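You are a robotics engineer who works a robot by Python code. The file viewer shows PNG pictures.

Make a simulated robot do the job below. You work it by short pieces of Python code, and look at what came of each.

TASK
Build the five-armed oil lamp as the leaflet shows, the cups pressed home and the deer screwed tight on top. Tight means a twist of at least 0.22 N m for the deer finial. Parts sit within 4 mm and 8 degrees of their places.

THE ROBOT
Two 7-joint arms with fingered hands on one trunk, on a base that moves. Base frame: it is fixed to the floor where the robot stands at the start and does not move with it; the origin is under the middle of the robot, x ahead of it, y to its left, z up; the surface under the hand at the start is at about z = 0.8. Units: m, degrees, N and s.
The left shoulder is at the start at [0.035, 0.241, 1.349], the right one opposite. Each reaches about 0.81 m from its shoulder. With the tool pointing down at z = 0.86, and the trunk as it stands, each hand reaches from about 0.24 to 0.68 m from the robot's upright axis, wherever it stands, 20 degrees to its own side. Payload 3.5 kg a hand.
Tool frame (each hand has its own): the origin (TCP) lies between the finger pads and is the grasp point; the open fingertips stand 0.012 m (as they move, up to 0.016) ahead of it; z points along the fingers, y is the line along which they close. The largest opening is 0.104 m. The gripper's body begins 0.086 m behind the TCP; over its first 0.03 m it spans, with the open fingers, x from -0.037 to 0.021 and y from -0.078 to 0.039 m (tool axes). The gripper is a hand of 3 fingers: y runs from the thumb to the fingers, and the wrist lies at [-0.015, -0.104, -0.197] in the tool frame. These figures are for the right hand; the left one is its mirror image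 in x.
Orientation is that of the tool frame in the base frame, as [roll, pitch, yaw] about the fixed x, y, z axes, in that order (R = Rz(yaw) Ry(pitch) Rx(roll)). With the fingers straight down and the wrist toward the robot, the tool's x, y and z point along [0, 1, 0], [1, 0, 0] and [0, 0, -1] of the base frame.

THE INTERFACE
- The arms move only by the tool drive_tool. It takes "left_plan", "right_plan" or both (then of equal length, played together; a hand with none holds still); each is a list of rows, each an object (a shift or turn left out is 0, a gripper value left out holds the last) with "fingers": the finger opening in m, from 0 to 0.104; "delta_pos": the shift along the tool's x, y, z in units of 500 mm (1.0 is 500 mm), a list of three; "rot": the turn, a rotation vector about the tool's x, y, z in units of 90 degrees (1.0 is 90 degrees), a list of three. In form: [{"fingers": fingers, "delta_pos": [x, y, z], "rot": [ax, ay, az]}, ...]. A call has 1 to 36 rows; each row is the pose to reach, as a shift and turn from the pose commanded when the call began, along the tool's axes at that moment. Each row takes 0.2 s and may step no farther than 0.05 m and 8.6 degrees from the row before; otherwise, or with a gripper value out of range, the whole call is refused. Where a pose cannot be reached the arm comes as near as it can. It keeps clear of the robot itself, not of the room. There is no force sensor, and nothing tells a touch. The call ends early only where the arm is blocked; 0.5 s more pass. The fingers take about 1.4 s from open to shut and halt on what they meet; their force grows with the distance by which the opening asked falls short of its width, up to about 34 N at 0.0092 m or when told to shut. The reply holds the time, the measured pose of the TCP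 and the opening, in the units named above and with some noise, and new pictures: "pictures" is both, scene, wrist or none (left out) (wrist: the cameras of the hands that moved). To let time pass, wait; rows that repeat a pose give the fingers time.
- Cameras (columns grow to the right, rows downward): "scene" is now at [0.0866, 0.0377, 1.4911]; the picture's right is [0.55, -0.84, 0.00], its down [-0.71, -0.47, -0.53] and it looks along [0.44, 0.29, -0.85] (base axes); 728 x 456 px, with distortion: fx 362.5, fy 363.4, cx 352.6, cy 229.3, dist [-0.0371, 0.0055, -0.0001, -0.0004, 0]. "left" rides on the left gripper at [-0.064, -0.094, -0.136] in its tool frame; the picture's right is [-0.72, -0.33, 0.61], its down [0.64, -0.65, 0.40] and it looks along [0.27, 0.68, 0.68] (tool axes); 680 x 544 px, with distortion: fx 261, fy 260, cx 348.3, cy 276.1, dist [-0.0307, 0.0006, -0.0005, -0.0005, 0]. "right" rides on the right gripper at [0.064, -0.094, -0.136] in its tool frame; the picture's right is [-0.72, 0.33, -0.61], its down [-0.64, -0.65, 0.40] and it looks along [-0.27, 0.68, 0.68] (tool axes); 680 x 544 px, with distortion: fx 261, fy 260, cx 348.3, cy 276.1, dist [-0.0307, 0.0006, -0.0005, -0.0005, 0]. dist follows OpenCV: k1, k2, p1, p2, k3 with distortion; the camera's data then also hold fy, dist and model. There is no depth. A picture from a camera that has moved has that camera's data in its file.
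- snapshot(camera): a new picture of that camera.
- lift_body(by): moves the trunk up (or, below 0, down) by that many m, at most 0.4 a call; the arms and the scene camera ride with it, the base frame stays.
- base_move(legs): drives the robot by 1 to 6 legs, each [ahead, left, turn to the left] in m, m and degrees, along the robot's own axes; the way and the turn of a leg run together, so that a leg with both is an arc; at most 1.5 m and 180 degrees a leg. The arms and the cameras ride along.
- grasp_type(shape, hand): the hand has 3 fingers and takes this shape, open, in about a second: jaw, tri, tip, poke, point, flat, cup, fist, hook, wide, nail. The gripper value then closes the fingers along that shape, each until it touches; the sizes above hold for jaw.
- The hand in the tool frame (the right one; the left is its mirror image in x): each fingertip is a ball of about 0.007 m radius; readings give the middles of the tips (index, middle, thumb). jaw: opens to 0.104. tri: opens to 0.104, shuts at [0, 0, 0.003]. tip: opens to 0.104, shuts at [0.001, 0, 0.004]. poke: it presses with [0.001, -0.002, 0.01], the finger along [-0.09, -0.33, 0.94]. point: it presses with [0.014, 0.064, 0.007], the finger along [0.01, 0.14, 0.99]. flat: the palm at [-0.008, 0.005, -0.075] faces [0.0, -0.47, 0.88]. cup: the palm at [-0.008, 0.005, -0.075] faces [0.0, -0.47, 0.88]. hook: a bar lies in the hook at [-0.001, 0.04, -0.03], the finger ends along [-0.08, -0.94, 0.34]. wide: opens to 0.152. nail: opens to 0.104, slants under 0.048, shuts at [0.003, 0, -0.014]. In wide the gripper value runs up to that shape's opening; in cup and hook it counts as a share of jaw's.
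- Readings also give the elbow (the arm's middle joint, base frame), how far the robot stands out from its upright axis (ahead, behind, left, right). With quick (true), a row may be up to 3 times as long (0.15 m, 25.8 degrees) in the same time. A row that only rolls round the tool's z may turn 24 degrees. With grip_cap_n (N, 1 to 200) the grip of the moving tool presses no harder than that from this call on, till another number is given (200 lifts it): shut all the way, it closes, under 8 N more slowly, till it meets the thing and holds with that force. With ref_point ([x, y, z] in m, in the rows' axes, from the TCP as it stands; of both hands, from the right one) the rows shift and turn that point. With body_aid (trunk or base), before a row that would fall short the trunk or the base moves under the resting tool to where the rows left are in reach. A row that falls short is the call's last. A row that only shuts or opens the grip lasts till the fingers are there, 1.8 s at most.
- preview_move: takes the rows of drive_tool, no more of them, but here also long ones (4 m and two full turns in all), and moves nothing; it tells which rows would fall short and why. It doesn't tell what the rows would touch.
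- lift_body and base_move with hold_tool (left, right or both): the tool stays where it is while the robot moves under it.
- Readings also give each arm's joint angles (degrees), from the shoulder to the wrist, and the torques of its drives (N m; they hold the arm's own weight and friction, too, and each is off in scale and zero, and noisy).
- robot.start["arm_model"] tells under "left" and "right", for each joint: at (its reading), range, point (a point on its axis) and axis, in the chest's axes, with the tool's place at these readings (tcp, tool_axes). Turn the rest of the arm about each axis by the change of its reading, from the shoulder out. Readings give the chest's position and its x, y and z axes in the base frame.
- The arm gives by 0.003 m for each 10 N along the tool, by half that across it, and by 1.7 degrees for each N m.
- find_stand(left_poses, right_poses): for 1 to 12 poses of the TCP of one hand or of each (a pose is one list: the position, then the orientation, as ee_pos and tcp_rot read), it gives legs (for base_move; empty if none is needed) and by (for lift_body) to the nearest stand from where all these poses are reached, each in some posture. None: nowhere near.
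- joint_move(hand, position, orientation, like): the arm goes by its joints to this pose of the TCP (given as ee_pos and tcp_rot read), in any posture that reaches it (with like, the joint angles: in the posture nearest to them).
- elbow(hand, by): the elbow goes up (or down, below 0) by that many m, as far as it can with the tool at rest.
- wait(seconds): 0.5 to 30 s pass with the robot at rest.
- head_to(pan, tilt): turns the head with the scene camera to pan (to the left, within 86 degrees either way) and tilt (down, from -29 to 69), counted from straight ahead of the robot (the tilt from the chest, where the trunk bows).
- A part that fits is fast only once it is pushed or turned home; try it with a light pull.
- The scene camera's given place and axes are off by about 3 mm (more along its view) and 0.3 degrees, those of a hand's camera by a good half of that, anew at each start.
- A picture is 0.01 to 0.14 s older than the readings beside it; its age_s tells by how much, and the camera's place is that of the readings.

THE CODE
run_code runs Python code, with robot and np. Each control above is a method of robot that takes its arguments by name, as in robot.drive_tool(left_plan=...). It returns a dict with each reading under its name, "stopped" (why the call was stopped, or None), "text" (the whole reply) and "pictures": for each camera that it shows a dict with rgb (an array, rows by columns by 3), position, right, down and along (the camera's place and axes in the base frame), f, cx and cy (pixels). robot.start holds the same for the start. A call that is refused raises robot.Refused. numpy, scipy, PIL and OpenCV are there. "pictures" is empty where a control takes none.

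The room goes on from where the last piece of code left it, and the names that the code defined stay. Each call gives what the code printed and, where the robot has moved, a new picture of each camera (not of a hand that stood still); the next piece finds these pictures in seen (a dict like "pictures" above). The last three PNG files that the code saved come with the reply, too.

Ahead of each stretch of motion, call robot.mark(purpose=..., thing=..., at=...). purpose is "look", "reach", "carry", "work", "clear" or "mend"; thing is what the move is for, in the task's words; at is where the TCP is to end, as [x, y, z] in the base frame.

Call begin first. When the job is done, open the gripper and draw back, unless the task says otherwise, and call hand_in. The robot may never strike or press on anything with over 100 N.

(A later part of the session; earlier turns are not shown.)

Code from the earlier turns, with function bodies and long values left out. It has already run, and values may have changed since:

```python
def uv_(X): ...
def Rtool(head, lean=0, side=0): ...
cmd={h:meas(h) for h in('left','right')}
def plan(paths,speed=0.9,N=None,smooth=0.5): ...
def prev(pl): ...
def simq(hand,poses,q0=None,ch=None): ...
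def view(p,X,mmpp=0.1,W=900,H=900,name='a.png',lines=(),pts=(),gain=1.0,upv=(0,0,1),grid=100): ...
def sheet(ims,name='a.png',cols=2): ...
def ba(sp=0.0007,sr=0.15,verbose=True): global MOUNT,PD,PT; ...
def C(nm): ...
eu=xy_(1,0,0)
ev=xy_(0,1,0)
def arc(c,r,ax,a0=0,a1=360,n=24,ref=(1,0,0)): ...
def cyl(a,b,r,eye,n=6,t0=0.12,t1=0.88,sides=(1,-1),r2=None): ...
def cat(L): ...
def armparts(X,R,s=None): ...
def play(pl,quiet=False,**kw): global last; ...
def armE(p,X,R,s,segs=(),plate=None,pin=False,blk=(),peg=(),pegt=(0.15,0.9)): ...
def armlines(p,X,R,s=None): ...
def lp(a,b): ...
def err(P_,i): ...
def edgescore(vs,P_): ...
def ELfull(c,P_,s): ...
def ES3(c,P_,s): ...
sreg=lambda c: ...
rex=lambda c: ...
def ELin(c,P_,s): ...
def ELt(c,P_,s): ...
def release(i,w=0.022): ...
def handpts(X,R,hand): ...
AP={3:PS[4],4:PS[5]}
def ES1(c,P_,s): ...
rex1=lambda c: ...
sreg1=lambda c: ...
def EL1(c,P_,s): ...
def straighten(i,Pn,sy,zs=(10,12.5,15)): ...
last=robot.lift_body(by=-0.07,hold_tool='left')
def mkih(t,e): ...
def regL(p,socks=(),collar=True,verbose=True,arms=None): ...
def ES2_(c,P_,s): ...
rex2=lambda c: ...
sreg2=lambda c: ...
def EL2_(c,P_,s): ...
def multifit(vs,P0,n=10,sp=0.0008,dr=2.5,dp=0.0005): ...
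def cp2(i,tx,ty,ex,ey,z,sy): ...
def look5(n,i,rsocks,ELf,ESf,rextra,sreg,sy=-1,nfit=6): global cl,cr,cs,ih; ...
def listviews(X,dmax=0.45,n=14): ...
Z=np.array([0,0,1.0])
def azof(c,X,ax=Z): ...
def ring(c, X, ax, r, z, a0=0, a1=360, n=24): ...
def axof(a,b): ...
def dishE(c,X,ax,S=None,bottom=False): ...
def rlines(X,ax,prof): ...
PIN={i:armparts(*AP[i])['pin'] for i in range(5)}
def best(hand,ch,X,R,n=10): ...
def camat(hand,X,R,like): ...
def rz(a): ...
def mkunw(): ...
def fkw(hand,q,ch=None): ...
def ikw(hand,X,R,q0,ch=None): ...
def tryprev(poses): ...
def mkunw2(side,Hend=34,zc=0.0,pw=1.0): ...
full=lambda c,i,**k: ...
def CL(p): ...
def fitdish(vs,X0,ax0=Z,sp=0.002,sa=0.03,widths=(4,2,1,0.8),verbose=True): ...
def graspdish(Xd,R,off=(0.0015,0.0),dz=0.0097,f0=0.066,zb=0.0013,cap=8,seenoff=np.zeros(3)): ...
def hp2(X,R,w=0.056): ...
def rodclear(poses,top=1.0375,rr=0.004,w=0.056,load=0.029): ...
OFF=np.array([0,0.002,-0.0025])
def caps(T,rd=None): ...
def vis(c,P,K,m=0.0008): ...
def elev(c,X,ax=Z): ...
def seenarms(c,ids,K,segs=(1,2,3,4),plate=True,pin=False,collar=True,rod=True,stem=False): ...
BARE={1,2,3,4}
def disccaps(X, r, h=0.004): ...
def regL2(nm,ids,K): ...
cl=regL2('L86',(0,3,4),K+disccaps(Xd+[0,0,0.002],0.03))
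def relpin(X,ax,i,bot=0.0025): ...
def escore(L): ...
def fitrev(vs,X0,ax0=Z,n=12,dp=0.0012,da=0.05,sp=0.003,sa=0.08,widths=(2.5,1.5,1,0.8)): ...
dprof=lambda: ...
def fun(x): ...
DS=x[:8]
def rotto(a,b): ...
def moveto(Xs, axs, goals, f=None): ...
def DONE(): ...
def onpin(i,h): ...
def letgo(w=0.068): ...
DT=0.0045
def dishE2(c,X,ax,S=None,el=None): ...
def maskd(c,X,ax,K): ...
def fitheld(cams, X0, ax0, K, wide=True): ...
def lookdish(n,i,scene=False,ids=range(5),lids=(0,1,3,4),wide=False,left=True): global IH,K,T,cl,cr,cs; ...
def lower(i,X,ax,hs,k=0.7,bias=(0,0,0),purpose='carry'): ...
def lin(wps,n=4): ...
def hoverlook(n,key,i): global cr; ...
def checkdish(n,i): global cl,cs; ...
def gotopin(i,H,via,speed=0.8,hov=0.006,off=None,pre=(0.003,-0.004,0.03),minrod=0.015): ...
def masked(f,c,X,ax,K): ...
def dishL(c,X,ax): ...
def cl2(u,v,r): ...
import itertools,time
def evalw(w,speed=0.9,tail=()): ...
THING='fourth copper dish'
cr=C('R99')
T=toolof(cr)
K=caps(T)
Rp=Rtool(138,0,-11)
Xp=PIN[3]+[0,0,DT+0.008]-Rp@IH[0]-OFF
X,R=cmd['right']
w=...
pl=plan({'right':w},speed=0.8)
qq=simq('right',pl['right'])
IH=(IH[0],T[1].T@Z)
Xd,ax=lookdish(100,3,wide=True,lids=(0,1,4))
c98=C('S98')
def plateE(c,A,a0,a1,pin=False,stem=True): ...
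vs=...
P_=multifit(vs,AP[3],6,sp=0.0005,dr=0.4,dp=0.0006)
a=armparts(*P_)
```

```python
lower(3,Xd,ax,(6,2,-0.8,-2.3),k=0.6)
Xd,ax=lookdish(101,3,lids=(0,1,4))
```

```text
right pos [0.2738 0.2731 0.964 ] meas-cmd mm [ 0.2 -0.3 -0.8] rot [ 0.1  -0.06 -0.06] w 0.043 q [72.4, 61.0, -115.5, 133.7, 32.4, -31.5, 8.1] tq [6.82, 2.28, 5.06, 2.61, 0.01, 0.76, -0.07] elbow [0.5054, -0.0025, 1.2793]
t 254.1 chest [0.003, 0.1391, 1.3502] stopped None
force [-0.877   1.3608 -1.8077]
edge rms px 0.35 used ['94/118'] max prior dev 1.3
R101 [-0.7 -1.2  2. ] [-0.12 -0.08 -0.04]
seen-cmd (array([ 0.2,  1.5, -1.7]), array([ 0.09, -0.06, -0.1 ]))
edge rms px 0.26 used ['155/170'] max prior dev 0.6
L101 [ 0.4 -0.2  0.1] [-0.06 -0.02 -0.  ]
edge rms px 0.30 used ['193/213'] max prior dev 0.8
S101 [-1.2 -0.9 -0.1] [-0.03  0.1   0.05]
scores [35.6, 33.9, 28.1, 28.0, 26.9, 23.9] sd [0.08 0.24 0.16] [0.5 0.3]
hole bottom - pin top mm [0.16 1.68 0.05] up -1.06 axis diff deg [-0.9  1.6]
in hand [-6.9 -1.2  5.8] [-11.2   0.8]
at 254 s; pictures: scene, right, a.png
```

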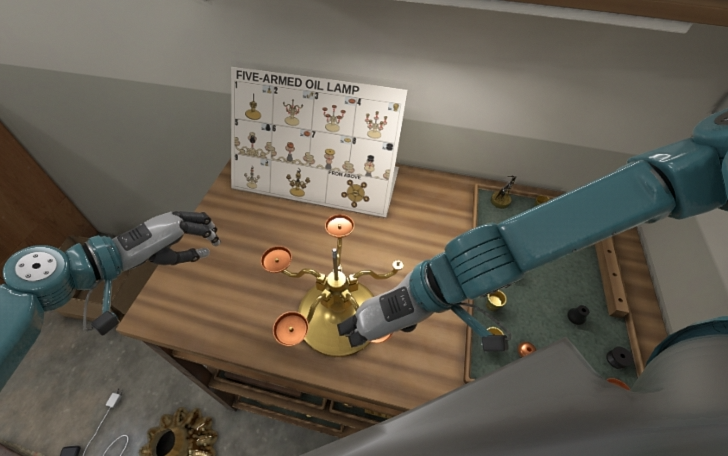

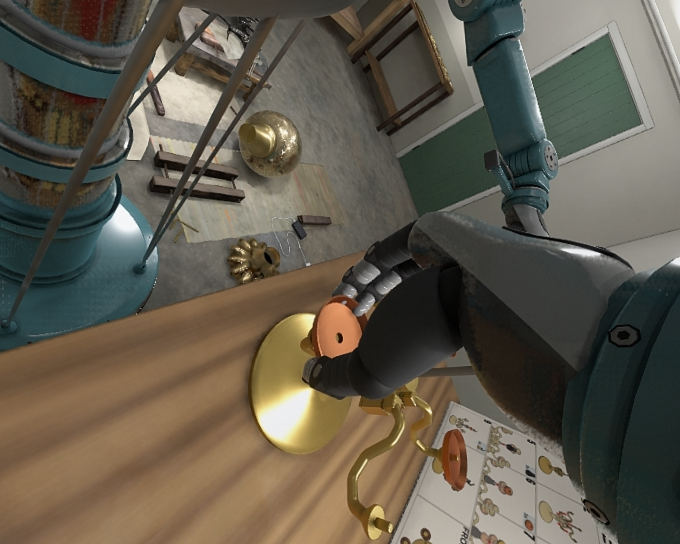

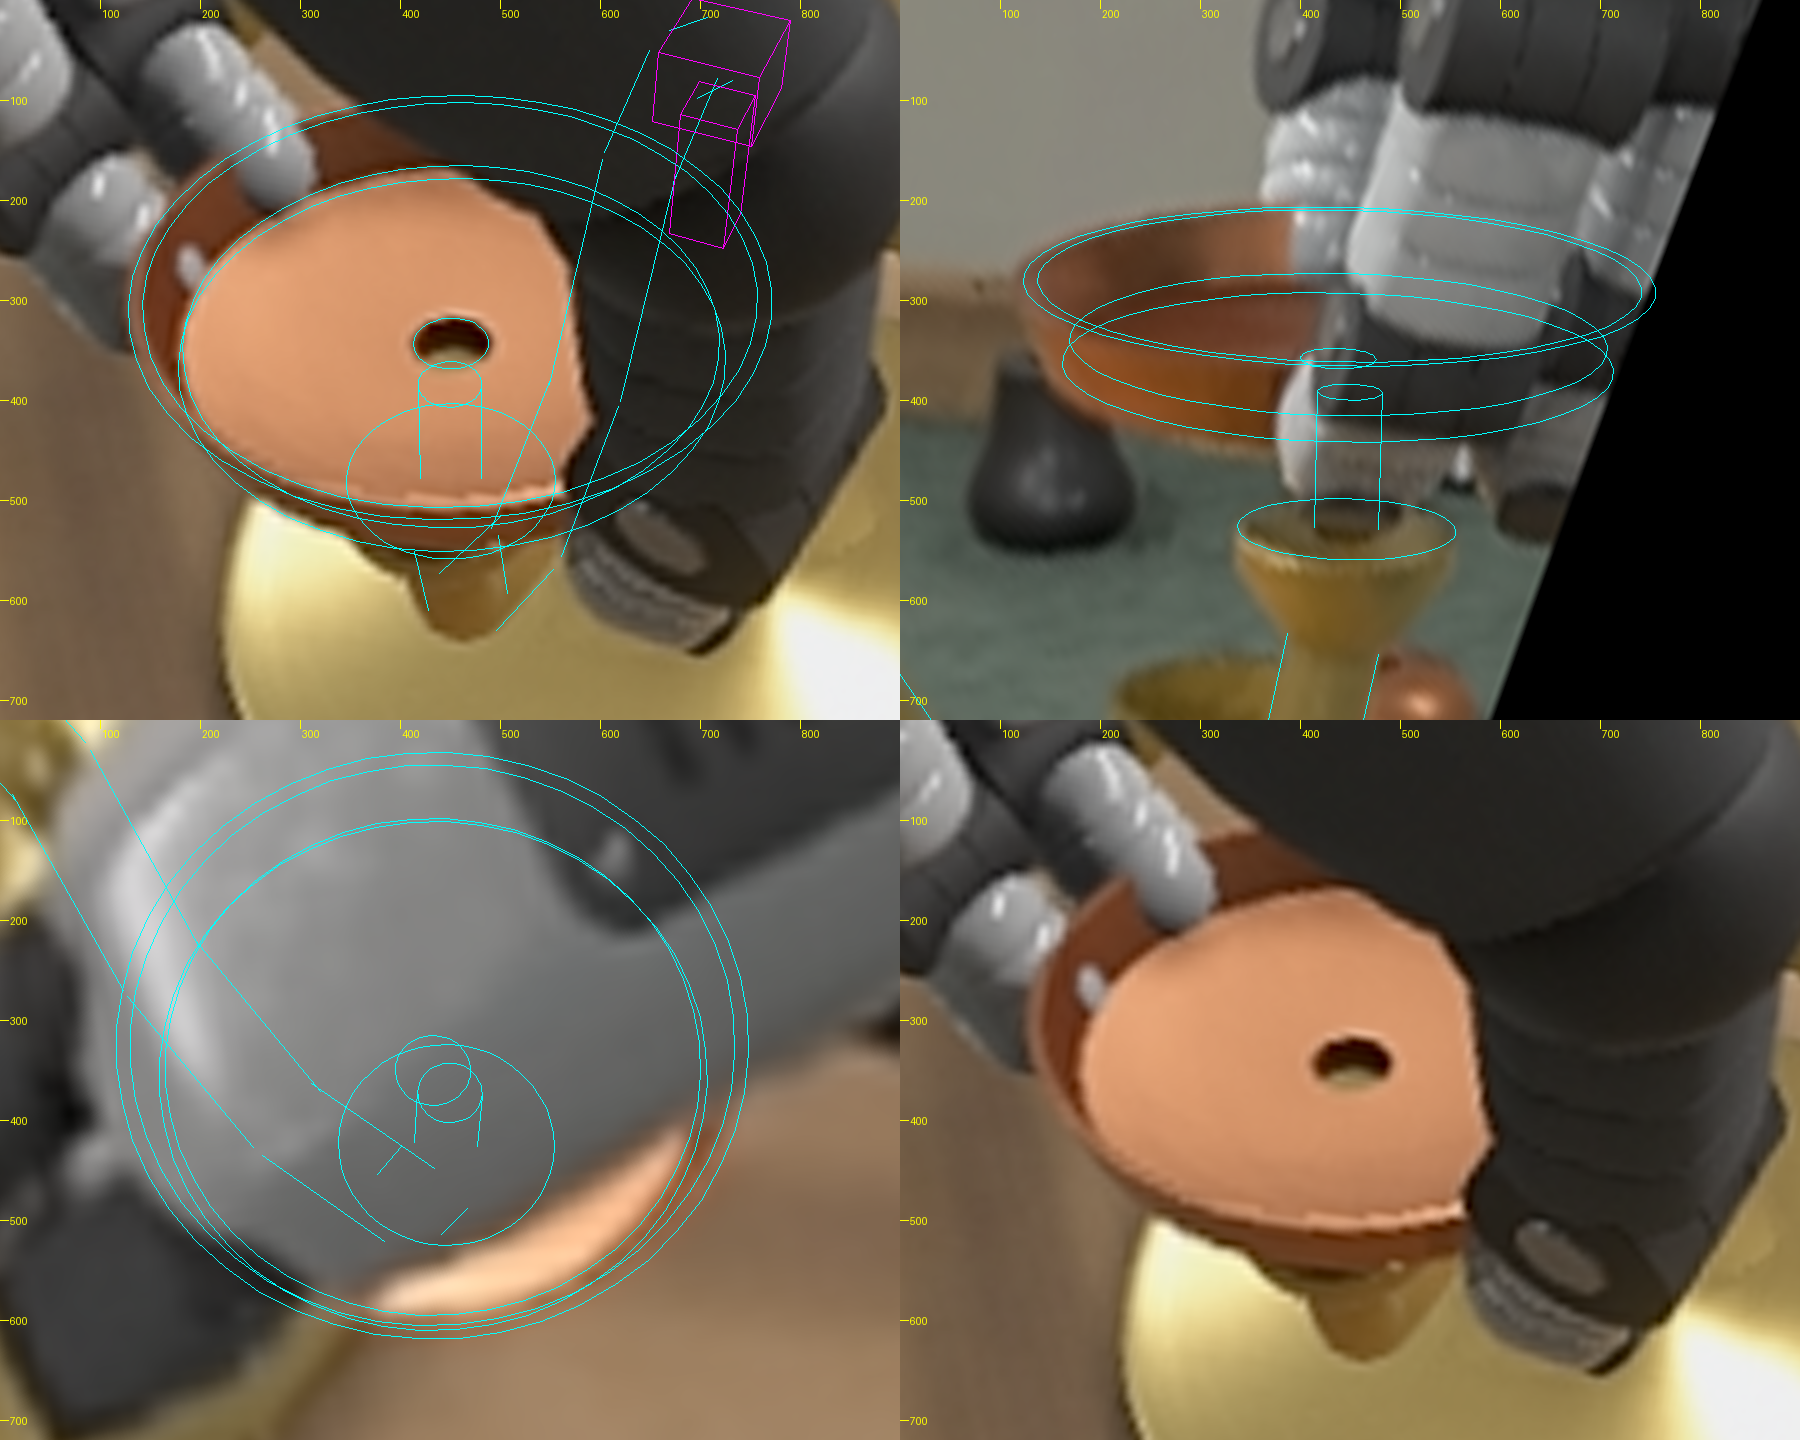

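```python
K3=K+DONE()
def dishL3(c,X,ax): return cat([ring(c,X,ax,DS[3],DS[4],-88,-15,14),ring(c,X,ax,DS[3],DS[4],195,262,12),ring(c,X,ax,DS[1],DS[7],195,245,10)])
vs=[(cr,maskd(cr,Xd,ax,K3)),(cl,dishL3)]
Xd,ax=fitrev(vs,Xd,ax,n=14,dp=0.0008,da=0.05); relpin(Xd,ax,3,DT); IH=(T[1].T@(Xd-T[0]),T[1].T@ax); print('in hand',(IH[0]*1000).round(1),np.degrees(IH[1][:2]).round(1))
sheet([view(c,PIN[3]+[0,0,0.003],0.08,900,720,None,gain=1.4,lines=armlines(c,*AP[3])+rlines(Xd,ax,dprof()),pts=f(c,Xd,ax)[0])['im'] for c,f in vs],'b.png',2)
```

```text
scores [35.0, 35.0, 34.9, 34.9, 34.9, 34.9, 34.9, 34.9, 34.9, 34.8, 32.4, 32.1, 30.0, 29.2] sd [0.07 0.21 0.13] [0.4 0.3]
hole bottom - pin top mm [0.01 1.41 0.05] up -0.64 axis diff deg [0.3 2.9]
in hand [-6.8 -1.3  5.4] [-12.9   0.8]
at 254 s; pictures: b.png
```

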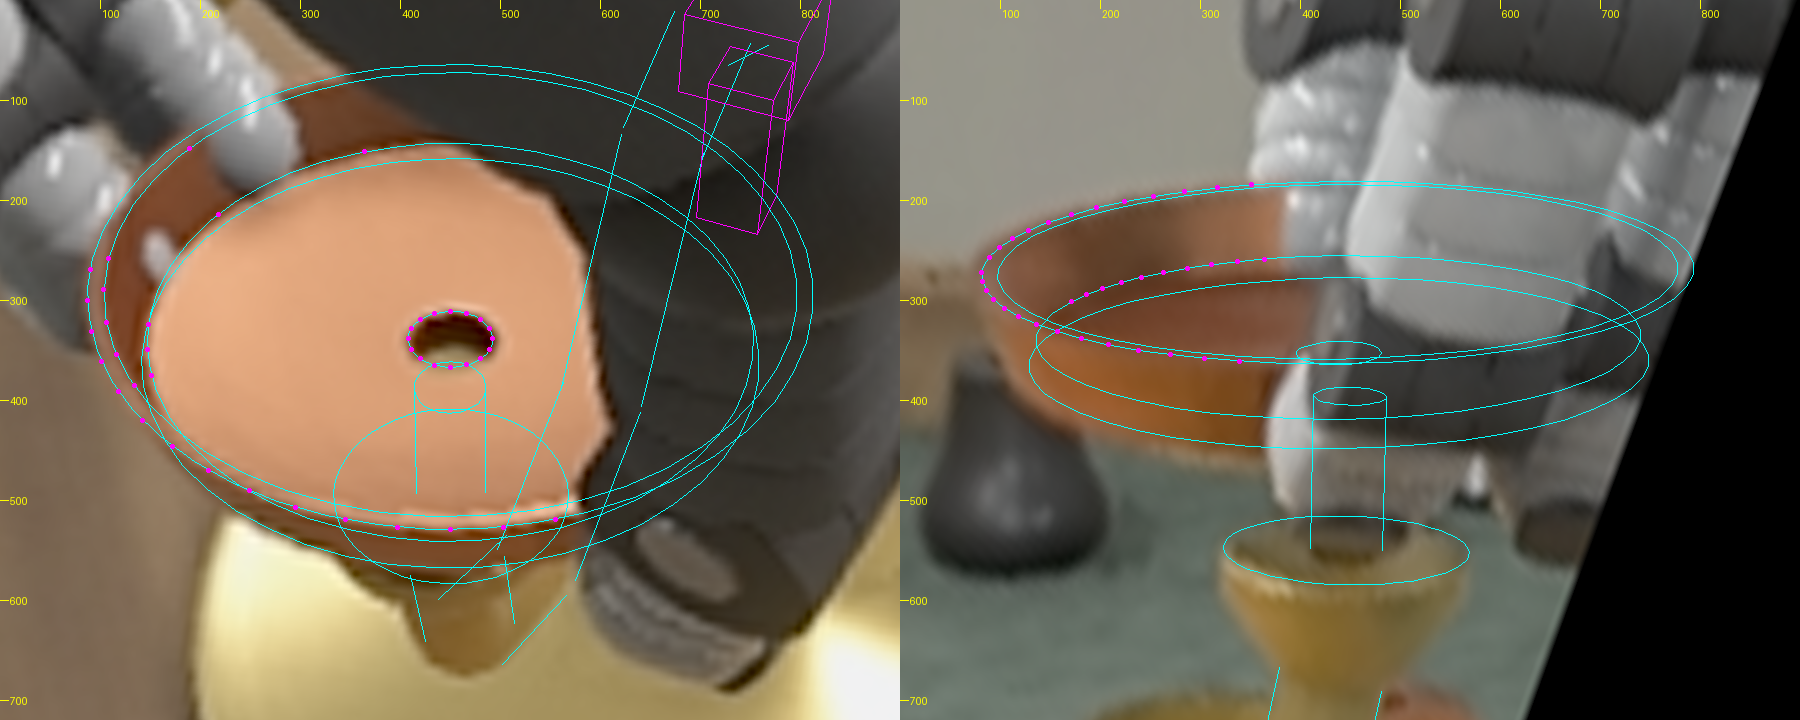

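```python
lower(3,Xd,ax,(-0.2,-0.6,-2.2,-3.6),k=0.3,bias=(0,-0.4,0))
Xd,ax=lookdish(102,3,lids=(0,1,4))
```

```text
right pos [0.2729 0.2708 0.9598] meas-cmd mm [-0.7 -0.6 -1.9] rot [ 0.01 -0.01  0.04] w 0.043 q [70.8, 61.5, -115.0, 133.7, 30.0, -31.2, 8.7] tq [6.42, 2.0, 5.2, 2.29, -0.09, 0.83, -0.08] elbow [0.5023, -0.0068, 1.2739]
t 255.2 chest [0.0029, 0.1391, 1.3502] stopped None
force [ 0.6138 -1.7847  2.026 ]
edge rms px 0.33 used ['92/118'] max prior dev 0.9
R102 [-1.3 -1.1  0.1] [-0.05 -0.03 -0.05]
seen-cmd (array([-0.3,  1.5, -2.2]), array([-0.12, -0.12, -0.14]))
edge rms px 0.25 used ['154/170'] max prior dev 0.6
L102 [ 0.4 -0.2  0.2] [-0.05 -0.01  0.01]
edge rms px 0.30 used ['197/217'] max prior dev 0.8
S102 [-1.1 -0.8 -0.2] [-0.03  0.09  0.05]
scores [40.7, 40.6, 40.6, 40.6, 40.5, 40.5] sd [0.07 0.24 0.14] [0.4 0.3]
hole bottom - pin top mm [-0.46 -1.03 -0.04] up -3.75 axis diff deg [0.6 2.6]
in hand [-6.6 -1.6  5. ] [-13.5   0.8]
at 255 s; pictures: scene, right, a.png
```

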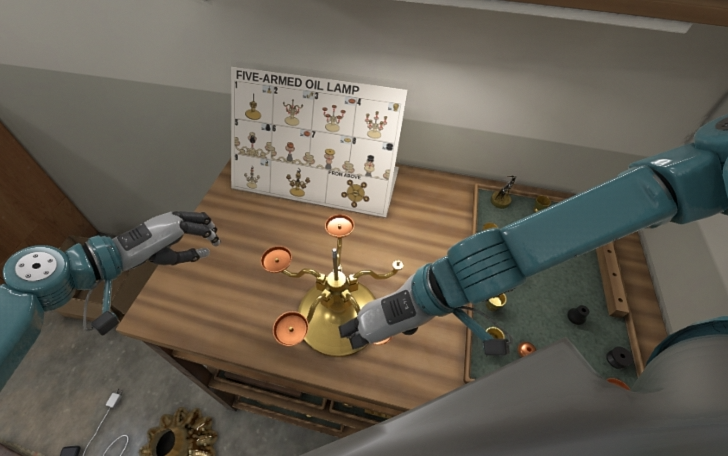

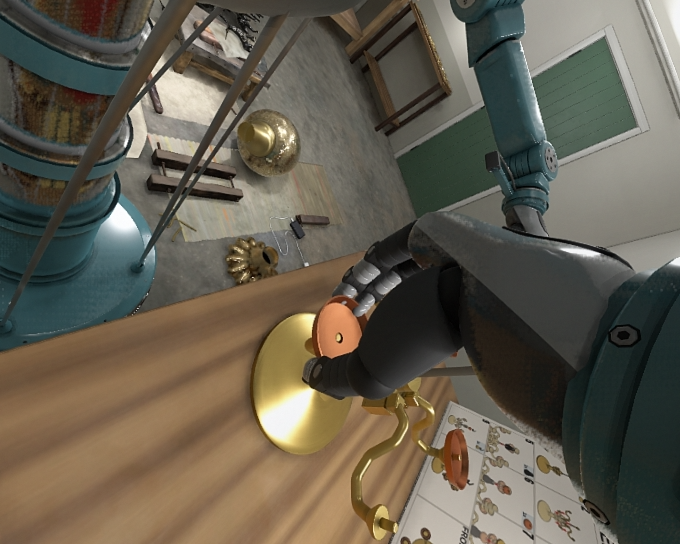

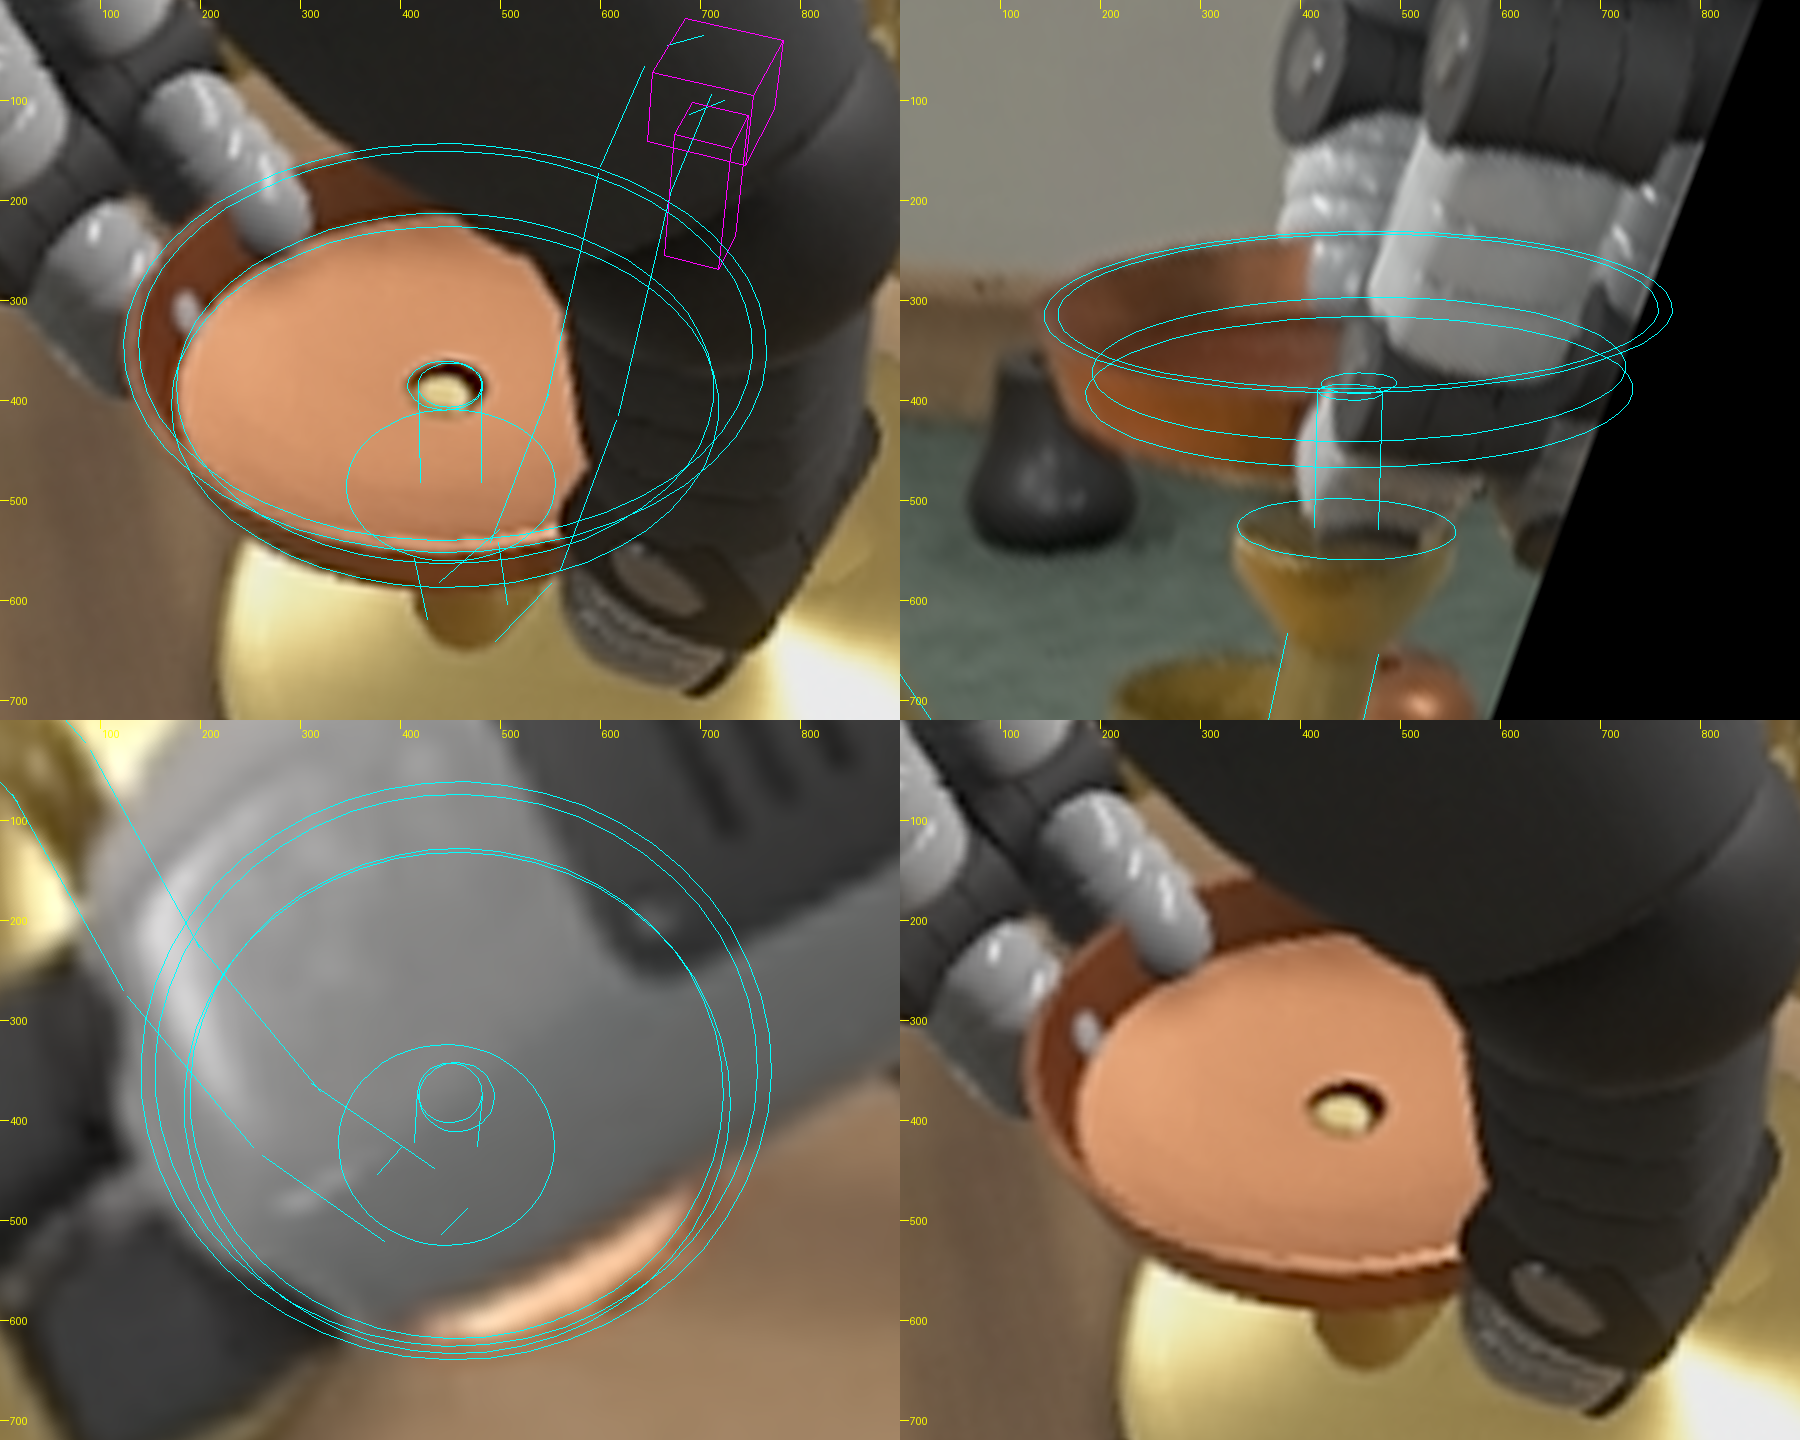

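```python
lower(3,Xd,ax,(-7,-11,-13.2),k=0.3,bias=(-0.5,-0.9,0)); BARE.discard(3)
Xd,ax=lookdish(103,3,lids=(0,1,4))
X,R=cmd['right']; PT['d4']=np.array([0.4577,-0.126,0.8128])
res=[]
for H4,(x1,y1,h1),(x2,y2,h2),z2 in itertools.product((-55,),((0.42,0.24,95),(0.45,0.22,70),(0.42,0.24,70)),((0.50,0.08,30),(0.53,0.08,10),(0.47,0.06,10),(0.52,0.10,45)),(0.92,0.96)):
    Xh=PT['d4']+[0,0,0.042]
    w_=[(X+[0,0,0.045],R,0.066),(np.array([x1,y1,1.0]),Rtool(h1)),(np.array([x2,y2,z2]),Rtool(h2)),(Xh+[0.015,0.04,0.04],Rtool(H4+15)),(Xh,Rtool(H4),0.064)]
    p,qq,m,e,dq=evalw(w_,tail=[(Xh-[0,0,0.03],Rtool(H4),0)]); res.append((round(m),round(e,4),(x1,y1,h1,x2,y2,h2,z2),len(p),qq[-1][0].round(0),round(dq),w_))
res.sort(key=lambda t:(t[1],-t[0]))
for r_ in res[:24]: print(r_[:-1])
```

```text
right pos [0.2731 0.2715 0.9498] meas-cmd mm [-0.5 -0.1 -2.4] rot [-0.01 -0.   -0.16] w 0.0425 q [68.2, 61.2, -114.2, 132.4, 26.9, -30.2, 9.6] tq [6.5, 2.79, 4.91, 2.3, -0.04, 0.62, -0.06] elbow [0.5031, -0.0083, 1.2706]
t 256.0 chest [0.0028, 0.139, 1.3503] stopped None
force [-1.0936  1.8556 -1.454 ]
edge rms px 0.33 used ['90/113'] max prior dev 1.2
R103 [-0.6  0.   1.8] [-0.05 -0.    0.  ]
seen-cmd (array([ 0.4,  3. , -3.1]), array([-0.09,  0.07,  0.  ]))
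edge rms px 0.26 used ['153/170'] max prior dev 0.5
L103 [ 0.4 -0.3  0.1] [-0.04 -0.01  0.01]
edge rms px 0.30 used ['199/219'] max prior dev 0.7
S103 [-1.  -1.   0.2] [-0.04  0.08  0.05]
scores [36.3, 36.2, 36.2, 36.2, 36.2, 36.0] sd [0.07 0.25 0.15] [0.5 0.3]
hole bottom - pin top mm [ 0.03 -0.72 -0.02] up -13.00 axis diff deg [0.4 0.8]
in hand [-5.9 -2.3  3.6] [-12.7   0.2]
(0, 0, (0.42, 0.24, 70, 0.47, 0.06, 10, 0.92), 28, array([-49.,  68., -17., 111.,  14., -74., 163.]), 104)
(0, np.float64(0.0369), (0.42, 0.24, 95, 0.5, 0.08, 30, 0.92), 28, array([  69.,   84., -147.,  110.,   33.,  -57.,  172.]), 14)
(0, np.float64(0.0369), (0.42, 0.24, 95, 0.5, 0.08, 30, 0.96), 28, array([  69.,   84., -147.,  110.,   33.,  -57.,  172.]), 12)
(0, np.float64(0.0369), (0.42, 0.24, 95, 0.53, 0.08, 10, 0.92), 28, array([  69.,   84., -147.,  110.,   33.,  -57.,  172.]), 17)
(0, np.float64(0.0369), (0.42, 0.24, 95, 0.53, 0.08, 10, 0.96), 28, array([  69.,   84., -147.,  110.,   33.,  -57.,  172.]), 12)
(0, np.float64(0.0369), (0.42, 0.24, 95, 0.47, 0.06, 10, 0.92), 28, array([  69.,   84., -147.,  110.,   33.,  -57.,  172.]), 18)
(0, np.float64(0.0369), (0.42, 0.24, 95, 0.47, 0.06, 10, 0.96), 28, array([  69.,   84., -147.,  110.,   33.,  -57.,  172.]), 14)
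(0, np.float64(0.0369), (0.42, 0.24, 95, 0.52, 0.1, 45, 0.92), 28, array([  69.,   84., -147.,  110.,   33.,  -57.,  172.]), 14)
(0, np.float64(0.0369), (0.42, 0.24, 95, 0.52, 0.1, 45, 0.96), 28, array([  69.,   84., -147.,  110.,   33.,  -57.,  172.]), 11)
(0, np.float64(0.0369), (0.45, 0.22, 70, 0.5, 0.08, 30, 0.92), 28, array([  69.,   84., -147.,  110.,   33.,  -57.,  172.]), 22)
(0, np.float64(0.0369), (0.45, 0.22, 70, 0.5, 0.08, 30, 0.96), 28, array([  69.,   84., -147.,  110.,   33.,  -57.,  172.]), 14)
(0, np.float64(0.0369), (0.45, 0.22, 70, 0.53, 0.08, 10, 0.92), 28, array([  69.,   84., -147.,  110.,   33.,  -57.,  172.]), 25)
(0, np.float64(0.0369), (0.45, 0.22, 70, 0.53, 0.08, 10, 0.96), 28, array([  69.,   84., -147.,  110.,   33.,  -57.,  172.]), 21)
(0, np.float64(0.0369), (0.45, 0.22, 70, 0.47, 0.06, 10, 0.92), 28, array([  69.,   84., -147.,  110.,   33.,  -57.,  172.]), 25)
(0, np.float64(0.0369), (0.45, 0.22, 70, 0.47, 0.06, 10, 0.96), 28, array([  69.,   84., -147.,  110.,   33.,  -57.,  172.]), 20)
(0, np.float64(0.0369), (0.45, 0.22, 70, 0.52, 0.1, 45, 0.92), 28, array([  69.,   84., -147.,  110.,   33.,  -57.,  172.]), 19)
(0, np.float64(0.0369), (0.45, 0.22, 70, 0.52, 0.1, 45, 0.96), 28, array([  69.,   84., -147.,  110.,   33.,  -57.,  172.]), 10)
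(0, np.float64(0.0369), (0.42, 0.24, 70, 0.5, 0.08, 30, 0.92), 28, array([  69.,   84., -147.,  110.,   33.,  -57.,  172.]), 28)
(0, np.float64(0.0369), (0.42, 0.24, 70, 0.5, 0.08, 30, 0.96), 28, array([  69.,   84., -147.,  110.,   33.,  -57.,  172.]), 21)
(0, np.float64(0.0369), (0.42, 0.24, 70, 0.53, 0.08, 10, 0.92), 28, array([  69.,   84., -147.,  110.,   33.,  -57.,  172.]), 31)
(0, np.float64(0.0369), (0.42, 0.24, 70, 0.53, 0.08, 10, 0.96), 28, array([  69.,   84., -147.,  110.,   33.,  -57.,  172.]), 27)
(0, np.float64(0.0369), (0.42, 0.24, 70, 0.47, 0.06, 10, 0.96), 28, array([  69.,   84., -147.,  110.,   33.,  -57.,  172.]), 27)
(0, np.float64(0.0369), (0.42, 0.24, 70, 0.52, 0.1, 45, 0.92), 29, array([  69.,   84., -147.,  110.,   33.,  -57.,  172.]), 25)
(0, np.float64(0.0369), (0.42, 0.24, 70, 0.52, 0.1, 45, 0.96), 29, array([  69.,   84., -147.,  110.,   33.,  -57.,  172.]), 16)
at 256 s; pictures: scene, right, a.png
```

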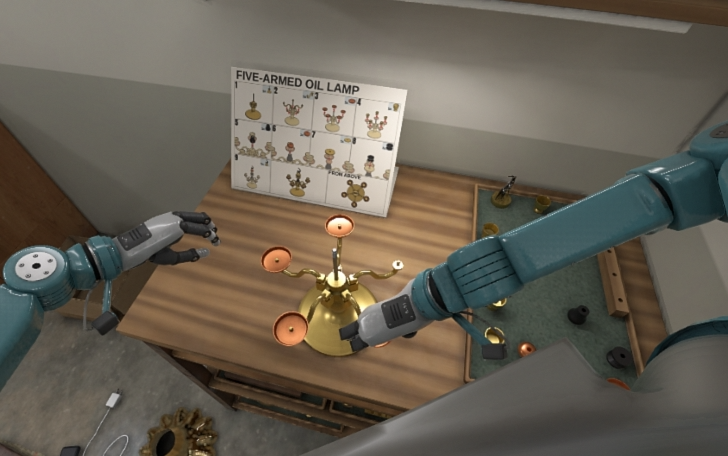

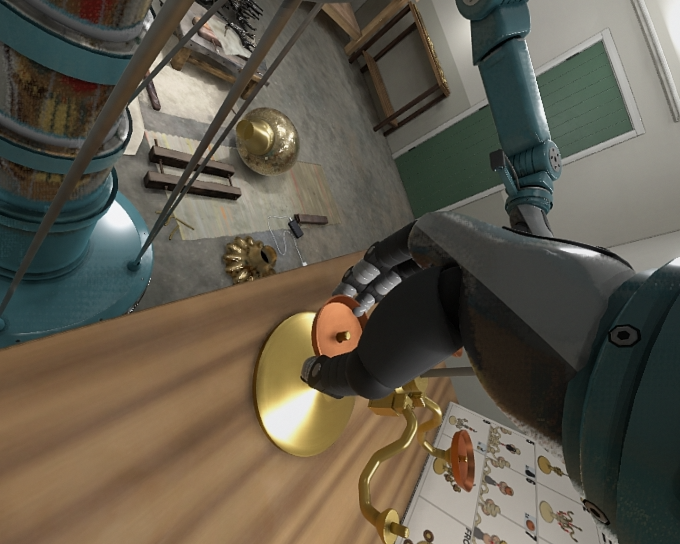

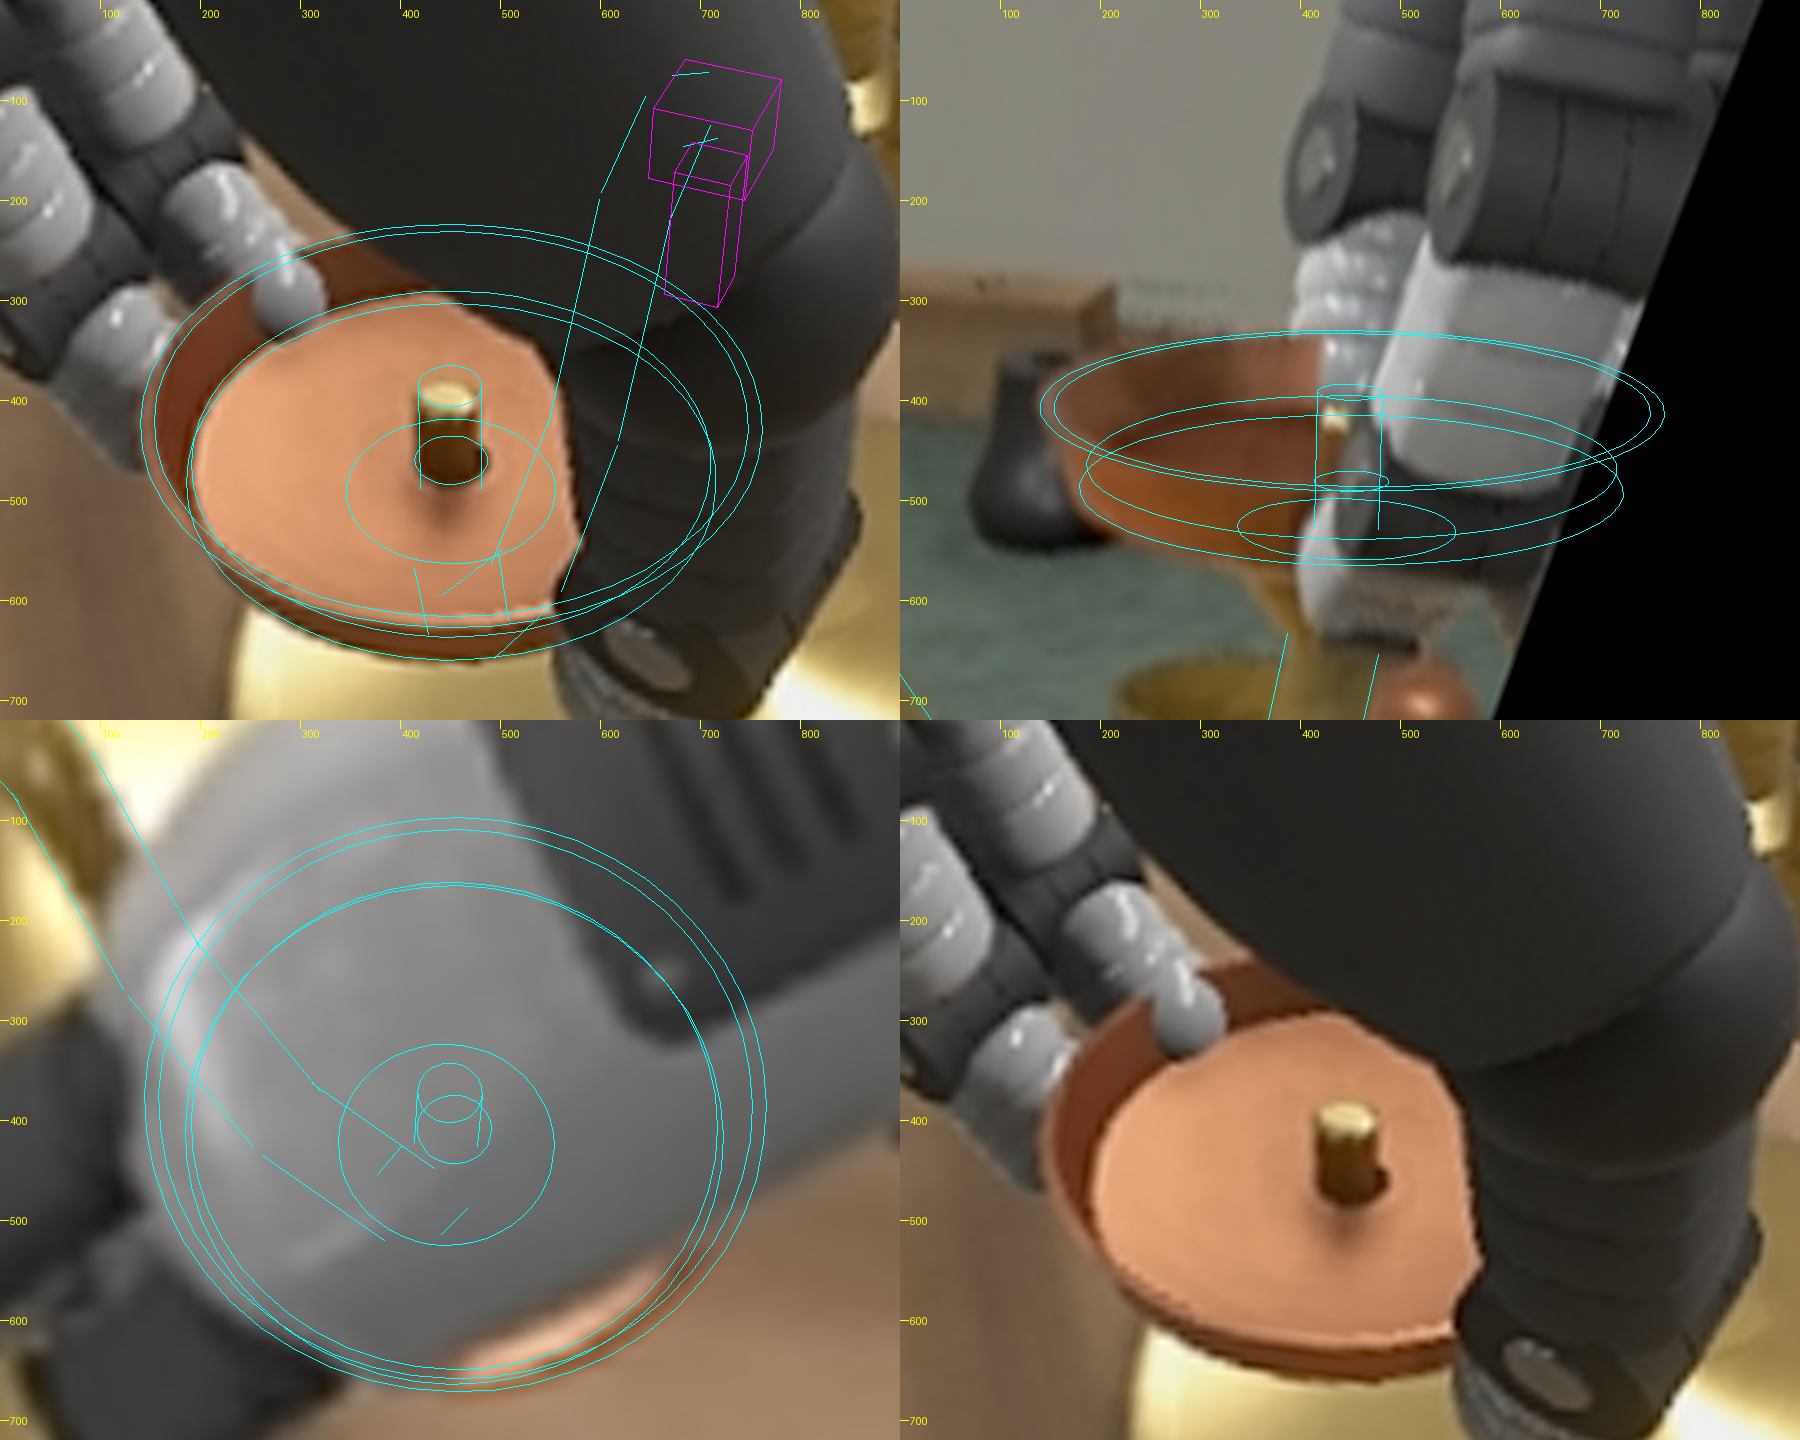

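```python
for r_ in res[:1]+res[1:24:3]:
    p=plan({'right':r_[-1]},speed=0.9)['right']; print(r_[2],tryprev(p+[(Xh-[0,0,0.03],Rtool(-55),0.06)])[:110])
H4=-52; B=(Xh+[0,0,0.01],Rtool(H4))
for A in ((X+[0,0,0.06],R),(np.array([0.40,0.24,1.01]),Rtool(110)),(np.array([0.48,0.15,1.0]),Rtool(80))):
  qa=simq('right',plan({'right':[(X+[0,0,0.045],R,0.066),(*A,0.066)]})['right'])[-1][0]
  for q0 in([-40,10,30,109,-12,-75,98],[-40,40,0,110,5,-75,135]):
    qb,e=ikw('right',*B,q0); print(qa.round(0),qb.round(0),e)
    for t in np.linspace(0,1,7):
        x,Rr,p=fkw('right',qa+(qb-qa)*t); print('   ',np.round(uv_(x),3),'head %.0f tilt %.0f'%(np.degrees(np.arctan2(Rr[1,1],Rr[0,1])),np.degrees(np.arccos(-Rr[2,2]))),'elbow',uv_(p[3]).round(2),'wrist',uv_(p[5]).round(2))
```

```text
(0.42, 0.24, 70, 0.47, 0.06, 10, 0.92) right hand would fall short: row 26, 27, 28, 29 (row 26: joint 3, 7 at its end (1 is at the shoulder); short b
(0.42, 0.24, 95, 0.5, 0.08, 30, 0.92) right hand would fall short: row 26, 27, 28, 29 (row 26: joint 3, 7 at its end (1 is at the shoulder); short b
(0.42, 0.24, 95, 0.53, 0.08, 10, 0.96) right hand would fall short: row 26, 27, 28, 29 (row 26: joint 3, 7 at its end (1 is at the shoulder); short b
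(0.42, 0.24, 95, 0.52, 0.1, 45, 0.92) right hand would fall short: row 26, 27, 28, 29 (row 26: joint 3, 7 at its end (1 is at the shoulder); short b
(0.45, 0.22, 70, 0.5, 0.08, 30, 0.96) right hand would fall short: row 26, 27, 28, 29 (row 26: joint 3, 7 at its end (1 is at the shoulder); short b
(0.45, 0.22, 70, 0.47, 0.06, 10, 0.92) right hand would fall short: row 26, 27, 28, 29 (row 26: joint 3, 7 at its end (1 is at the shoulder); short b
(0.45, 0.22, 70, 0.52, 0.1, 45, 0.96) right hand would fall short: row 26, 27, 28, 29 (row 26: joint 3, 7 at its end (1 is at the shoulder); short b
(0.42, 0.24, 70, 0.53, 0.08, 10, 0.92) right hand would fall short: row 26, 27, 28, 29 (row 26: joint 3, 7 at its end (1 is at the shoulder); short b
(0.42, 0.24, 70, 0.52, 0.1, 45, 0.92) right hand would fall short: row 27, 28, 29, 30 (row 27: joint 3, 7 at its end (1 is at the shoulder); short b
[  79.   65. -115.  141.   38.  -35.    6.] [-46.  11.  31. 120.  -8. -79.  93.] 0
    [0.347 0.168 1.012] head 138 tilt 14 elbow [ 0.47 -0.18  1.3 ] wrist [0.37 0.06 1.21]
    [0.337 0.238 1.025] head 127 tilt 14 elbow [ 0.47 -0.15  1.24] wrist [0.36 0.1  1.2 ]
    [0.35  0.293 1.047] head 104 tilt 19 elbow [ 0.44 -0.14  1.17] wrist [0.35 0.13 1.2 ]
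    [0.407 0.296 1.043] head 70 tilt 26 elbow [ 0.37 -0.14  1.11] wrist [0.37 0.13 1.18]
    [0.481 0.209 0.983] head 33 tilt 28 elbow [ 0.28 -0.17  1.08] wrist [0.4  0.08 1.14]
    [0.495 0.01  0.89 ] head -9 tilt 21 elbow [ 0.18 -0.2   1.09] wrist [ 0.4  -0.02  1.09]
    [ 0.392 -0.268  0.865] head -52 tilt 0 elbow [ 0.08 -0.23  1.14] wrist [ 0.34 -0.17  1.06]
[  79.   65. -115.  141.   38.  -35.    6.] [-62.  47.  12. 120.   6. -80. 136.] 0
    [0.347 0.168 1.012] head 138 tilt 14 elbow [ 0.47 -0.18  1.3 ] wrist [0.37 0.06 1.21]
    [0.336 0.183 0.988] head 116 tilt 3 elbow [ 0.46 -0.18  1.25] wrist [0.36 0.07 1.18]
    [0.338 0.186 0.961] head 89 tilt 13 elbow [ 0.42 -0.2   1.2 ] wrist [0.36 0.07 1.15]
    [0.357 0.157 0.924] head 58 tilt 24 elbow [ 0.37 -0.22  1.17] wrist [0.36 0.05 1.12]
    [0.383 0.075 0.876] head 22 tilt 28 elbow [ 0.31 -0.26  1.16] wrist [0.36 0.   1.09]
    [ 0.398 -0.072  0.841] head -19 tilt 20 elbow [ 0.25 -0.3   1.18] wrist [ 0.36 -0.07  1.06]
    [ 0.392 -0.268  0.865] head -52 tilt 0 elbow [ 0.2  -0.34  1.24] wrist [ 0.34 -0.17  1.06]
[  90.   82. -119.  128.   75.  -29.   -9.] [-46.  11.  31. 120.  -8. -79.  93.] 0
    [0.456 0.097 1.01 ] head 110 tilt 0 elbow [ 0.43 -0.25  1.33] wrist [ 0.47 -0.01  1.21]
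    [0.439 0.158 1.001] head 110 tilt 1 elbow [ 0.46 -0.21  1.29] wrist [0.46 0.06 1.2 ]
    [0.418 0.227 1.003] head 100 tilt 7 elbow [ 0.45 -0.17  1.22] wrist [0.43 0.1  1.19]
    [0.43  0.26  1.004] head 75 tilt 19 elbow [ 0.4  -0.16  1.15] wrist [0.42 0.11 1.17]
    [0.48  0.206 0.966] head 40 tilt 27 elbow [ 0.31 -0.18  1.09] wrist [0.42 0.07 1.14]
    [0.497 0.022 0.885] head -4 tilt 23 elbow [ 0.2  -0.2   1.09] wrist [ 0.41 -0.03  1.09]
    [ 0.392 -0.268  0.865] head -52 tilt 0 elbow [ 0.08 -0.23  1.14] wrist [ 0.34 -0.17  1.06]
[  90.   82. -119.  128.   75.  -29.   -9.] [-62.  47.  12. 120.   6. -80. 136.] 0
    [0.456 0.097 1.01 ] head 110 tilt 0 elbow [ 0.43 -0.25  1.33] wrist [ 0.47 -0.01  1.21]
    [0.428 0.1   0.973] head 99 tilt 12 elbow [ 0.44 -0.24  1.3 ] wrist [0.46 0.02 1.18]
    [0.402 0.107 0.938] head 82 tilt 21 elbow [ 0.43 -0.23  1.25] wrist [0.44 0.03 1.15]
    [0.388 0.099 0.903] head 57 tilt 28 elbow [ 0.39 -0.24  1.21] wrist [0.41 0.02 1.11]
    [0.391 0.047 0.865] head 22 tilt 31 elbow [ 0.34 -0.27  1.18] wrist [ 0.39 -0.01  1.08]
    [ 0.399 -0.076  0.837] head -18 tilt 22 elbow [ 0.26 -0.3   1.19] wrist [ 0.37 -0.08  1.06]
    [ 0.392 -0.268  0.865] head -52 tilt 0 elbow [ 0.2  -0.34  1.24] wrist [ 0.34 -0.17  1.06]
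[  76.  102. -111.  128.   58.  -23.   14.] [-46.  11.  31. 120.  -8. -79.  93.] 0
    [ 0.503 -0.014  1.   ] head 80 tilt 0 elbow [ 0.35 -0.32  1.35] wrist [ 0.47 -0.11  1.2 ]
    [0.508 0.059 0.992] head 85 tilt 3 elbow [ 0.41 -0.27  1.32] wrist [ 0.47 -0.03  1.19]
    [0.492 0.145 0.986] head 81 tilt 4 elbow [ 0.43 -0.23  1.25] wrist [0.46 0.03 1.18]
    [0.49  0.193 0.983] head 63 tilt 15 elbow [ 0.39 -0.21  1.18] wrist [0.44 0.06 1.16]
    [0.517 0.152 0.955] head 32 tilt 22 elbow [ 0.31 -0.21  1.11] wrist [0.43 0.04 1.13]
    [ 0.513 -0.01   0.889] head -8 tilt 19 elbow [ 0.2  -0.22  1.1 ] wrist [ 0.41 -0.04  1.09]
    [ 0.392 -0.268  0.865] head -52 tilt 0 elbow [ 0.08 -0.23  1.14] wrist [ 0.34 -0.17  1.06]
[  76.  102. -111.  128.   58.  -23.   14.] [-62.  47.  12. 120.   6. -80. 136.] 0
    [ 0.503 -0.014  1.   ] head 80 tilt 0 elbow [ 0.35 -0.32  1.35] wrist [ 0.47 -0.11  1.2 ]
    [ 0.49  -0.004  0.97 ] head 74 tilt 10 elbow [ 0.39 -0.29  1.34] wrist [ 0.47 -0.08  1.18]
    [0.467 0.02  0.935] head 62 tilt 16 elbow [ 0.41 -0.27  1.3 ] wrist [ 0.45 -0.04  1.15]
    [0.444 0.032 0.9  ] head 44 tilt 21 elbow [ 0.39 -0.27  1.25] wrist [ 0.43 -0.03  1.12]
    [0.43  0.002 0.867] head 16 tilt 23 elbow [ 0.34 -0.28  1.21] wrist [ 0.4  -0.04  1.09]
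    [ 0.419 -0.096  0.843] head -19 tilt 18 elbow [ 0.27 -0.31  1.2 ] wrist [ 0.38 -0.09  1.06]
    [ 0.392 -0.268  0.865] head -52 tilt 0 elbow [ 0.2  -0.34  1.24] wrist [ 0.34 -0.17  1.06]
at 256 s; pictures: scene
```

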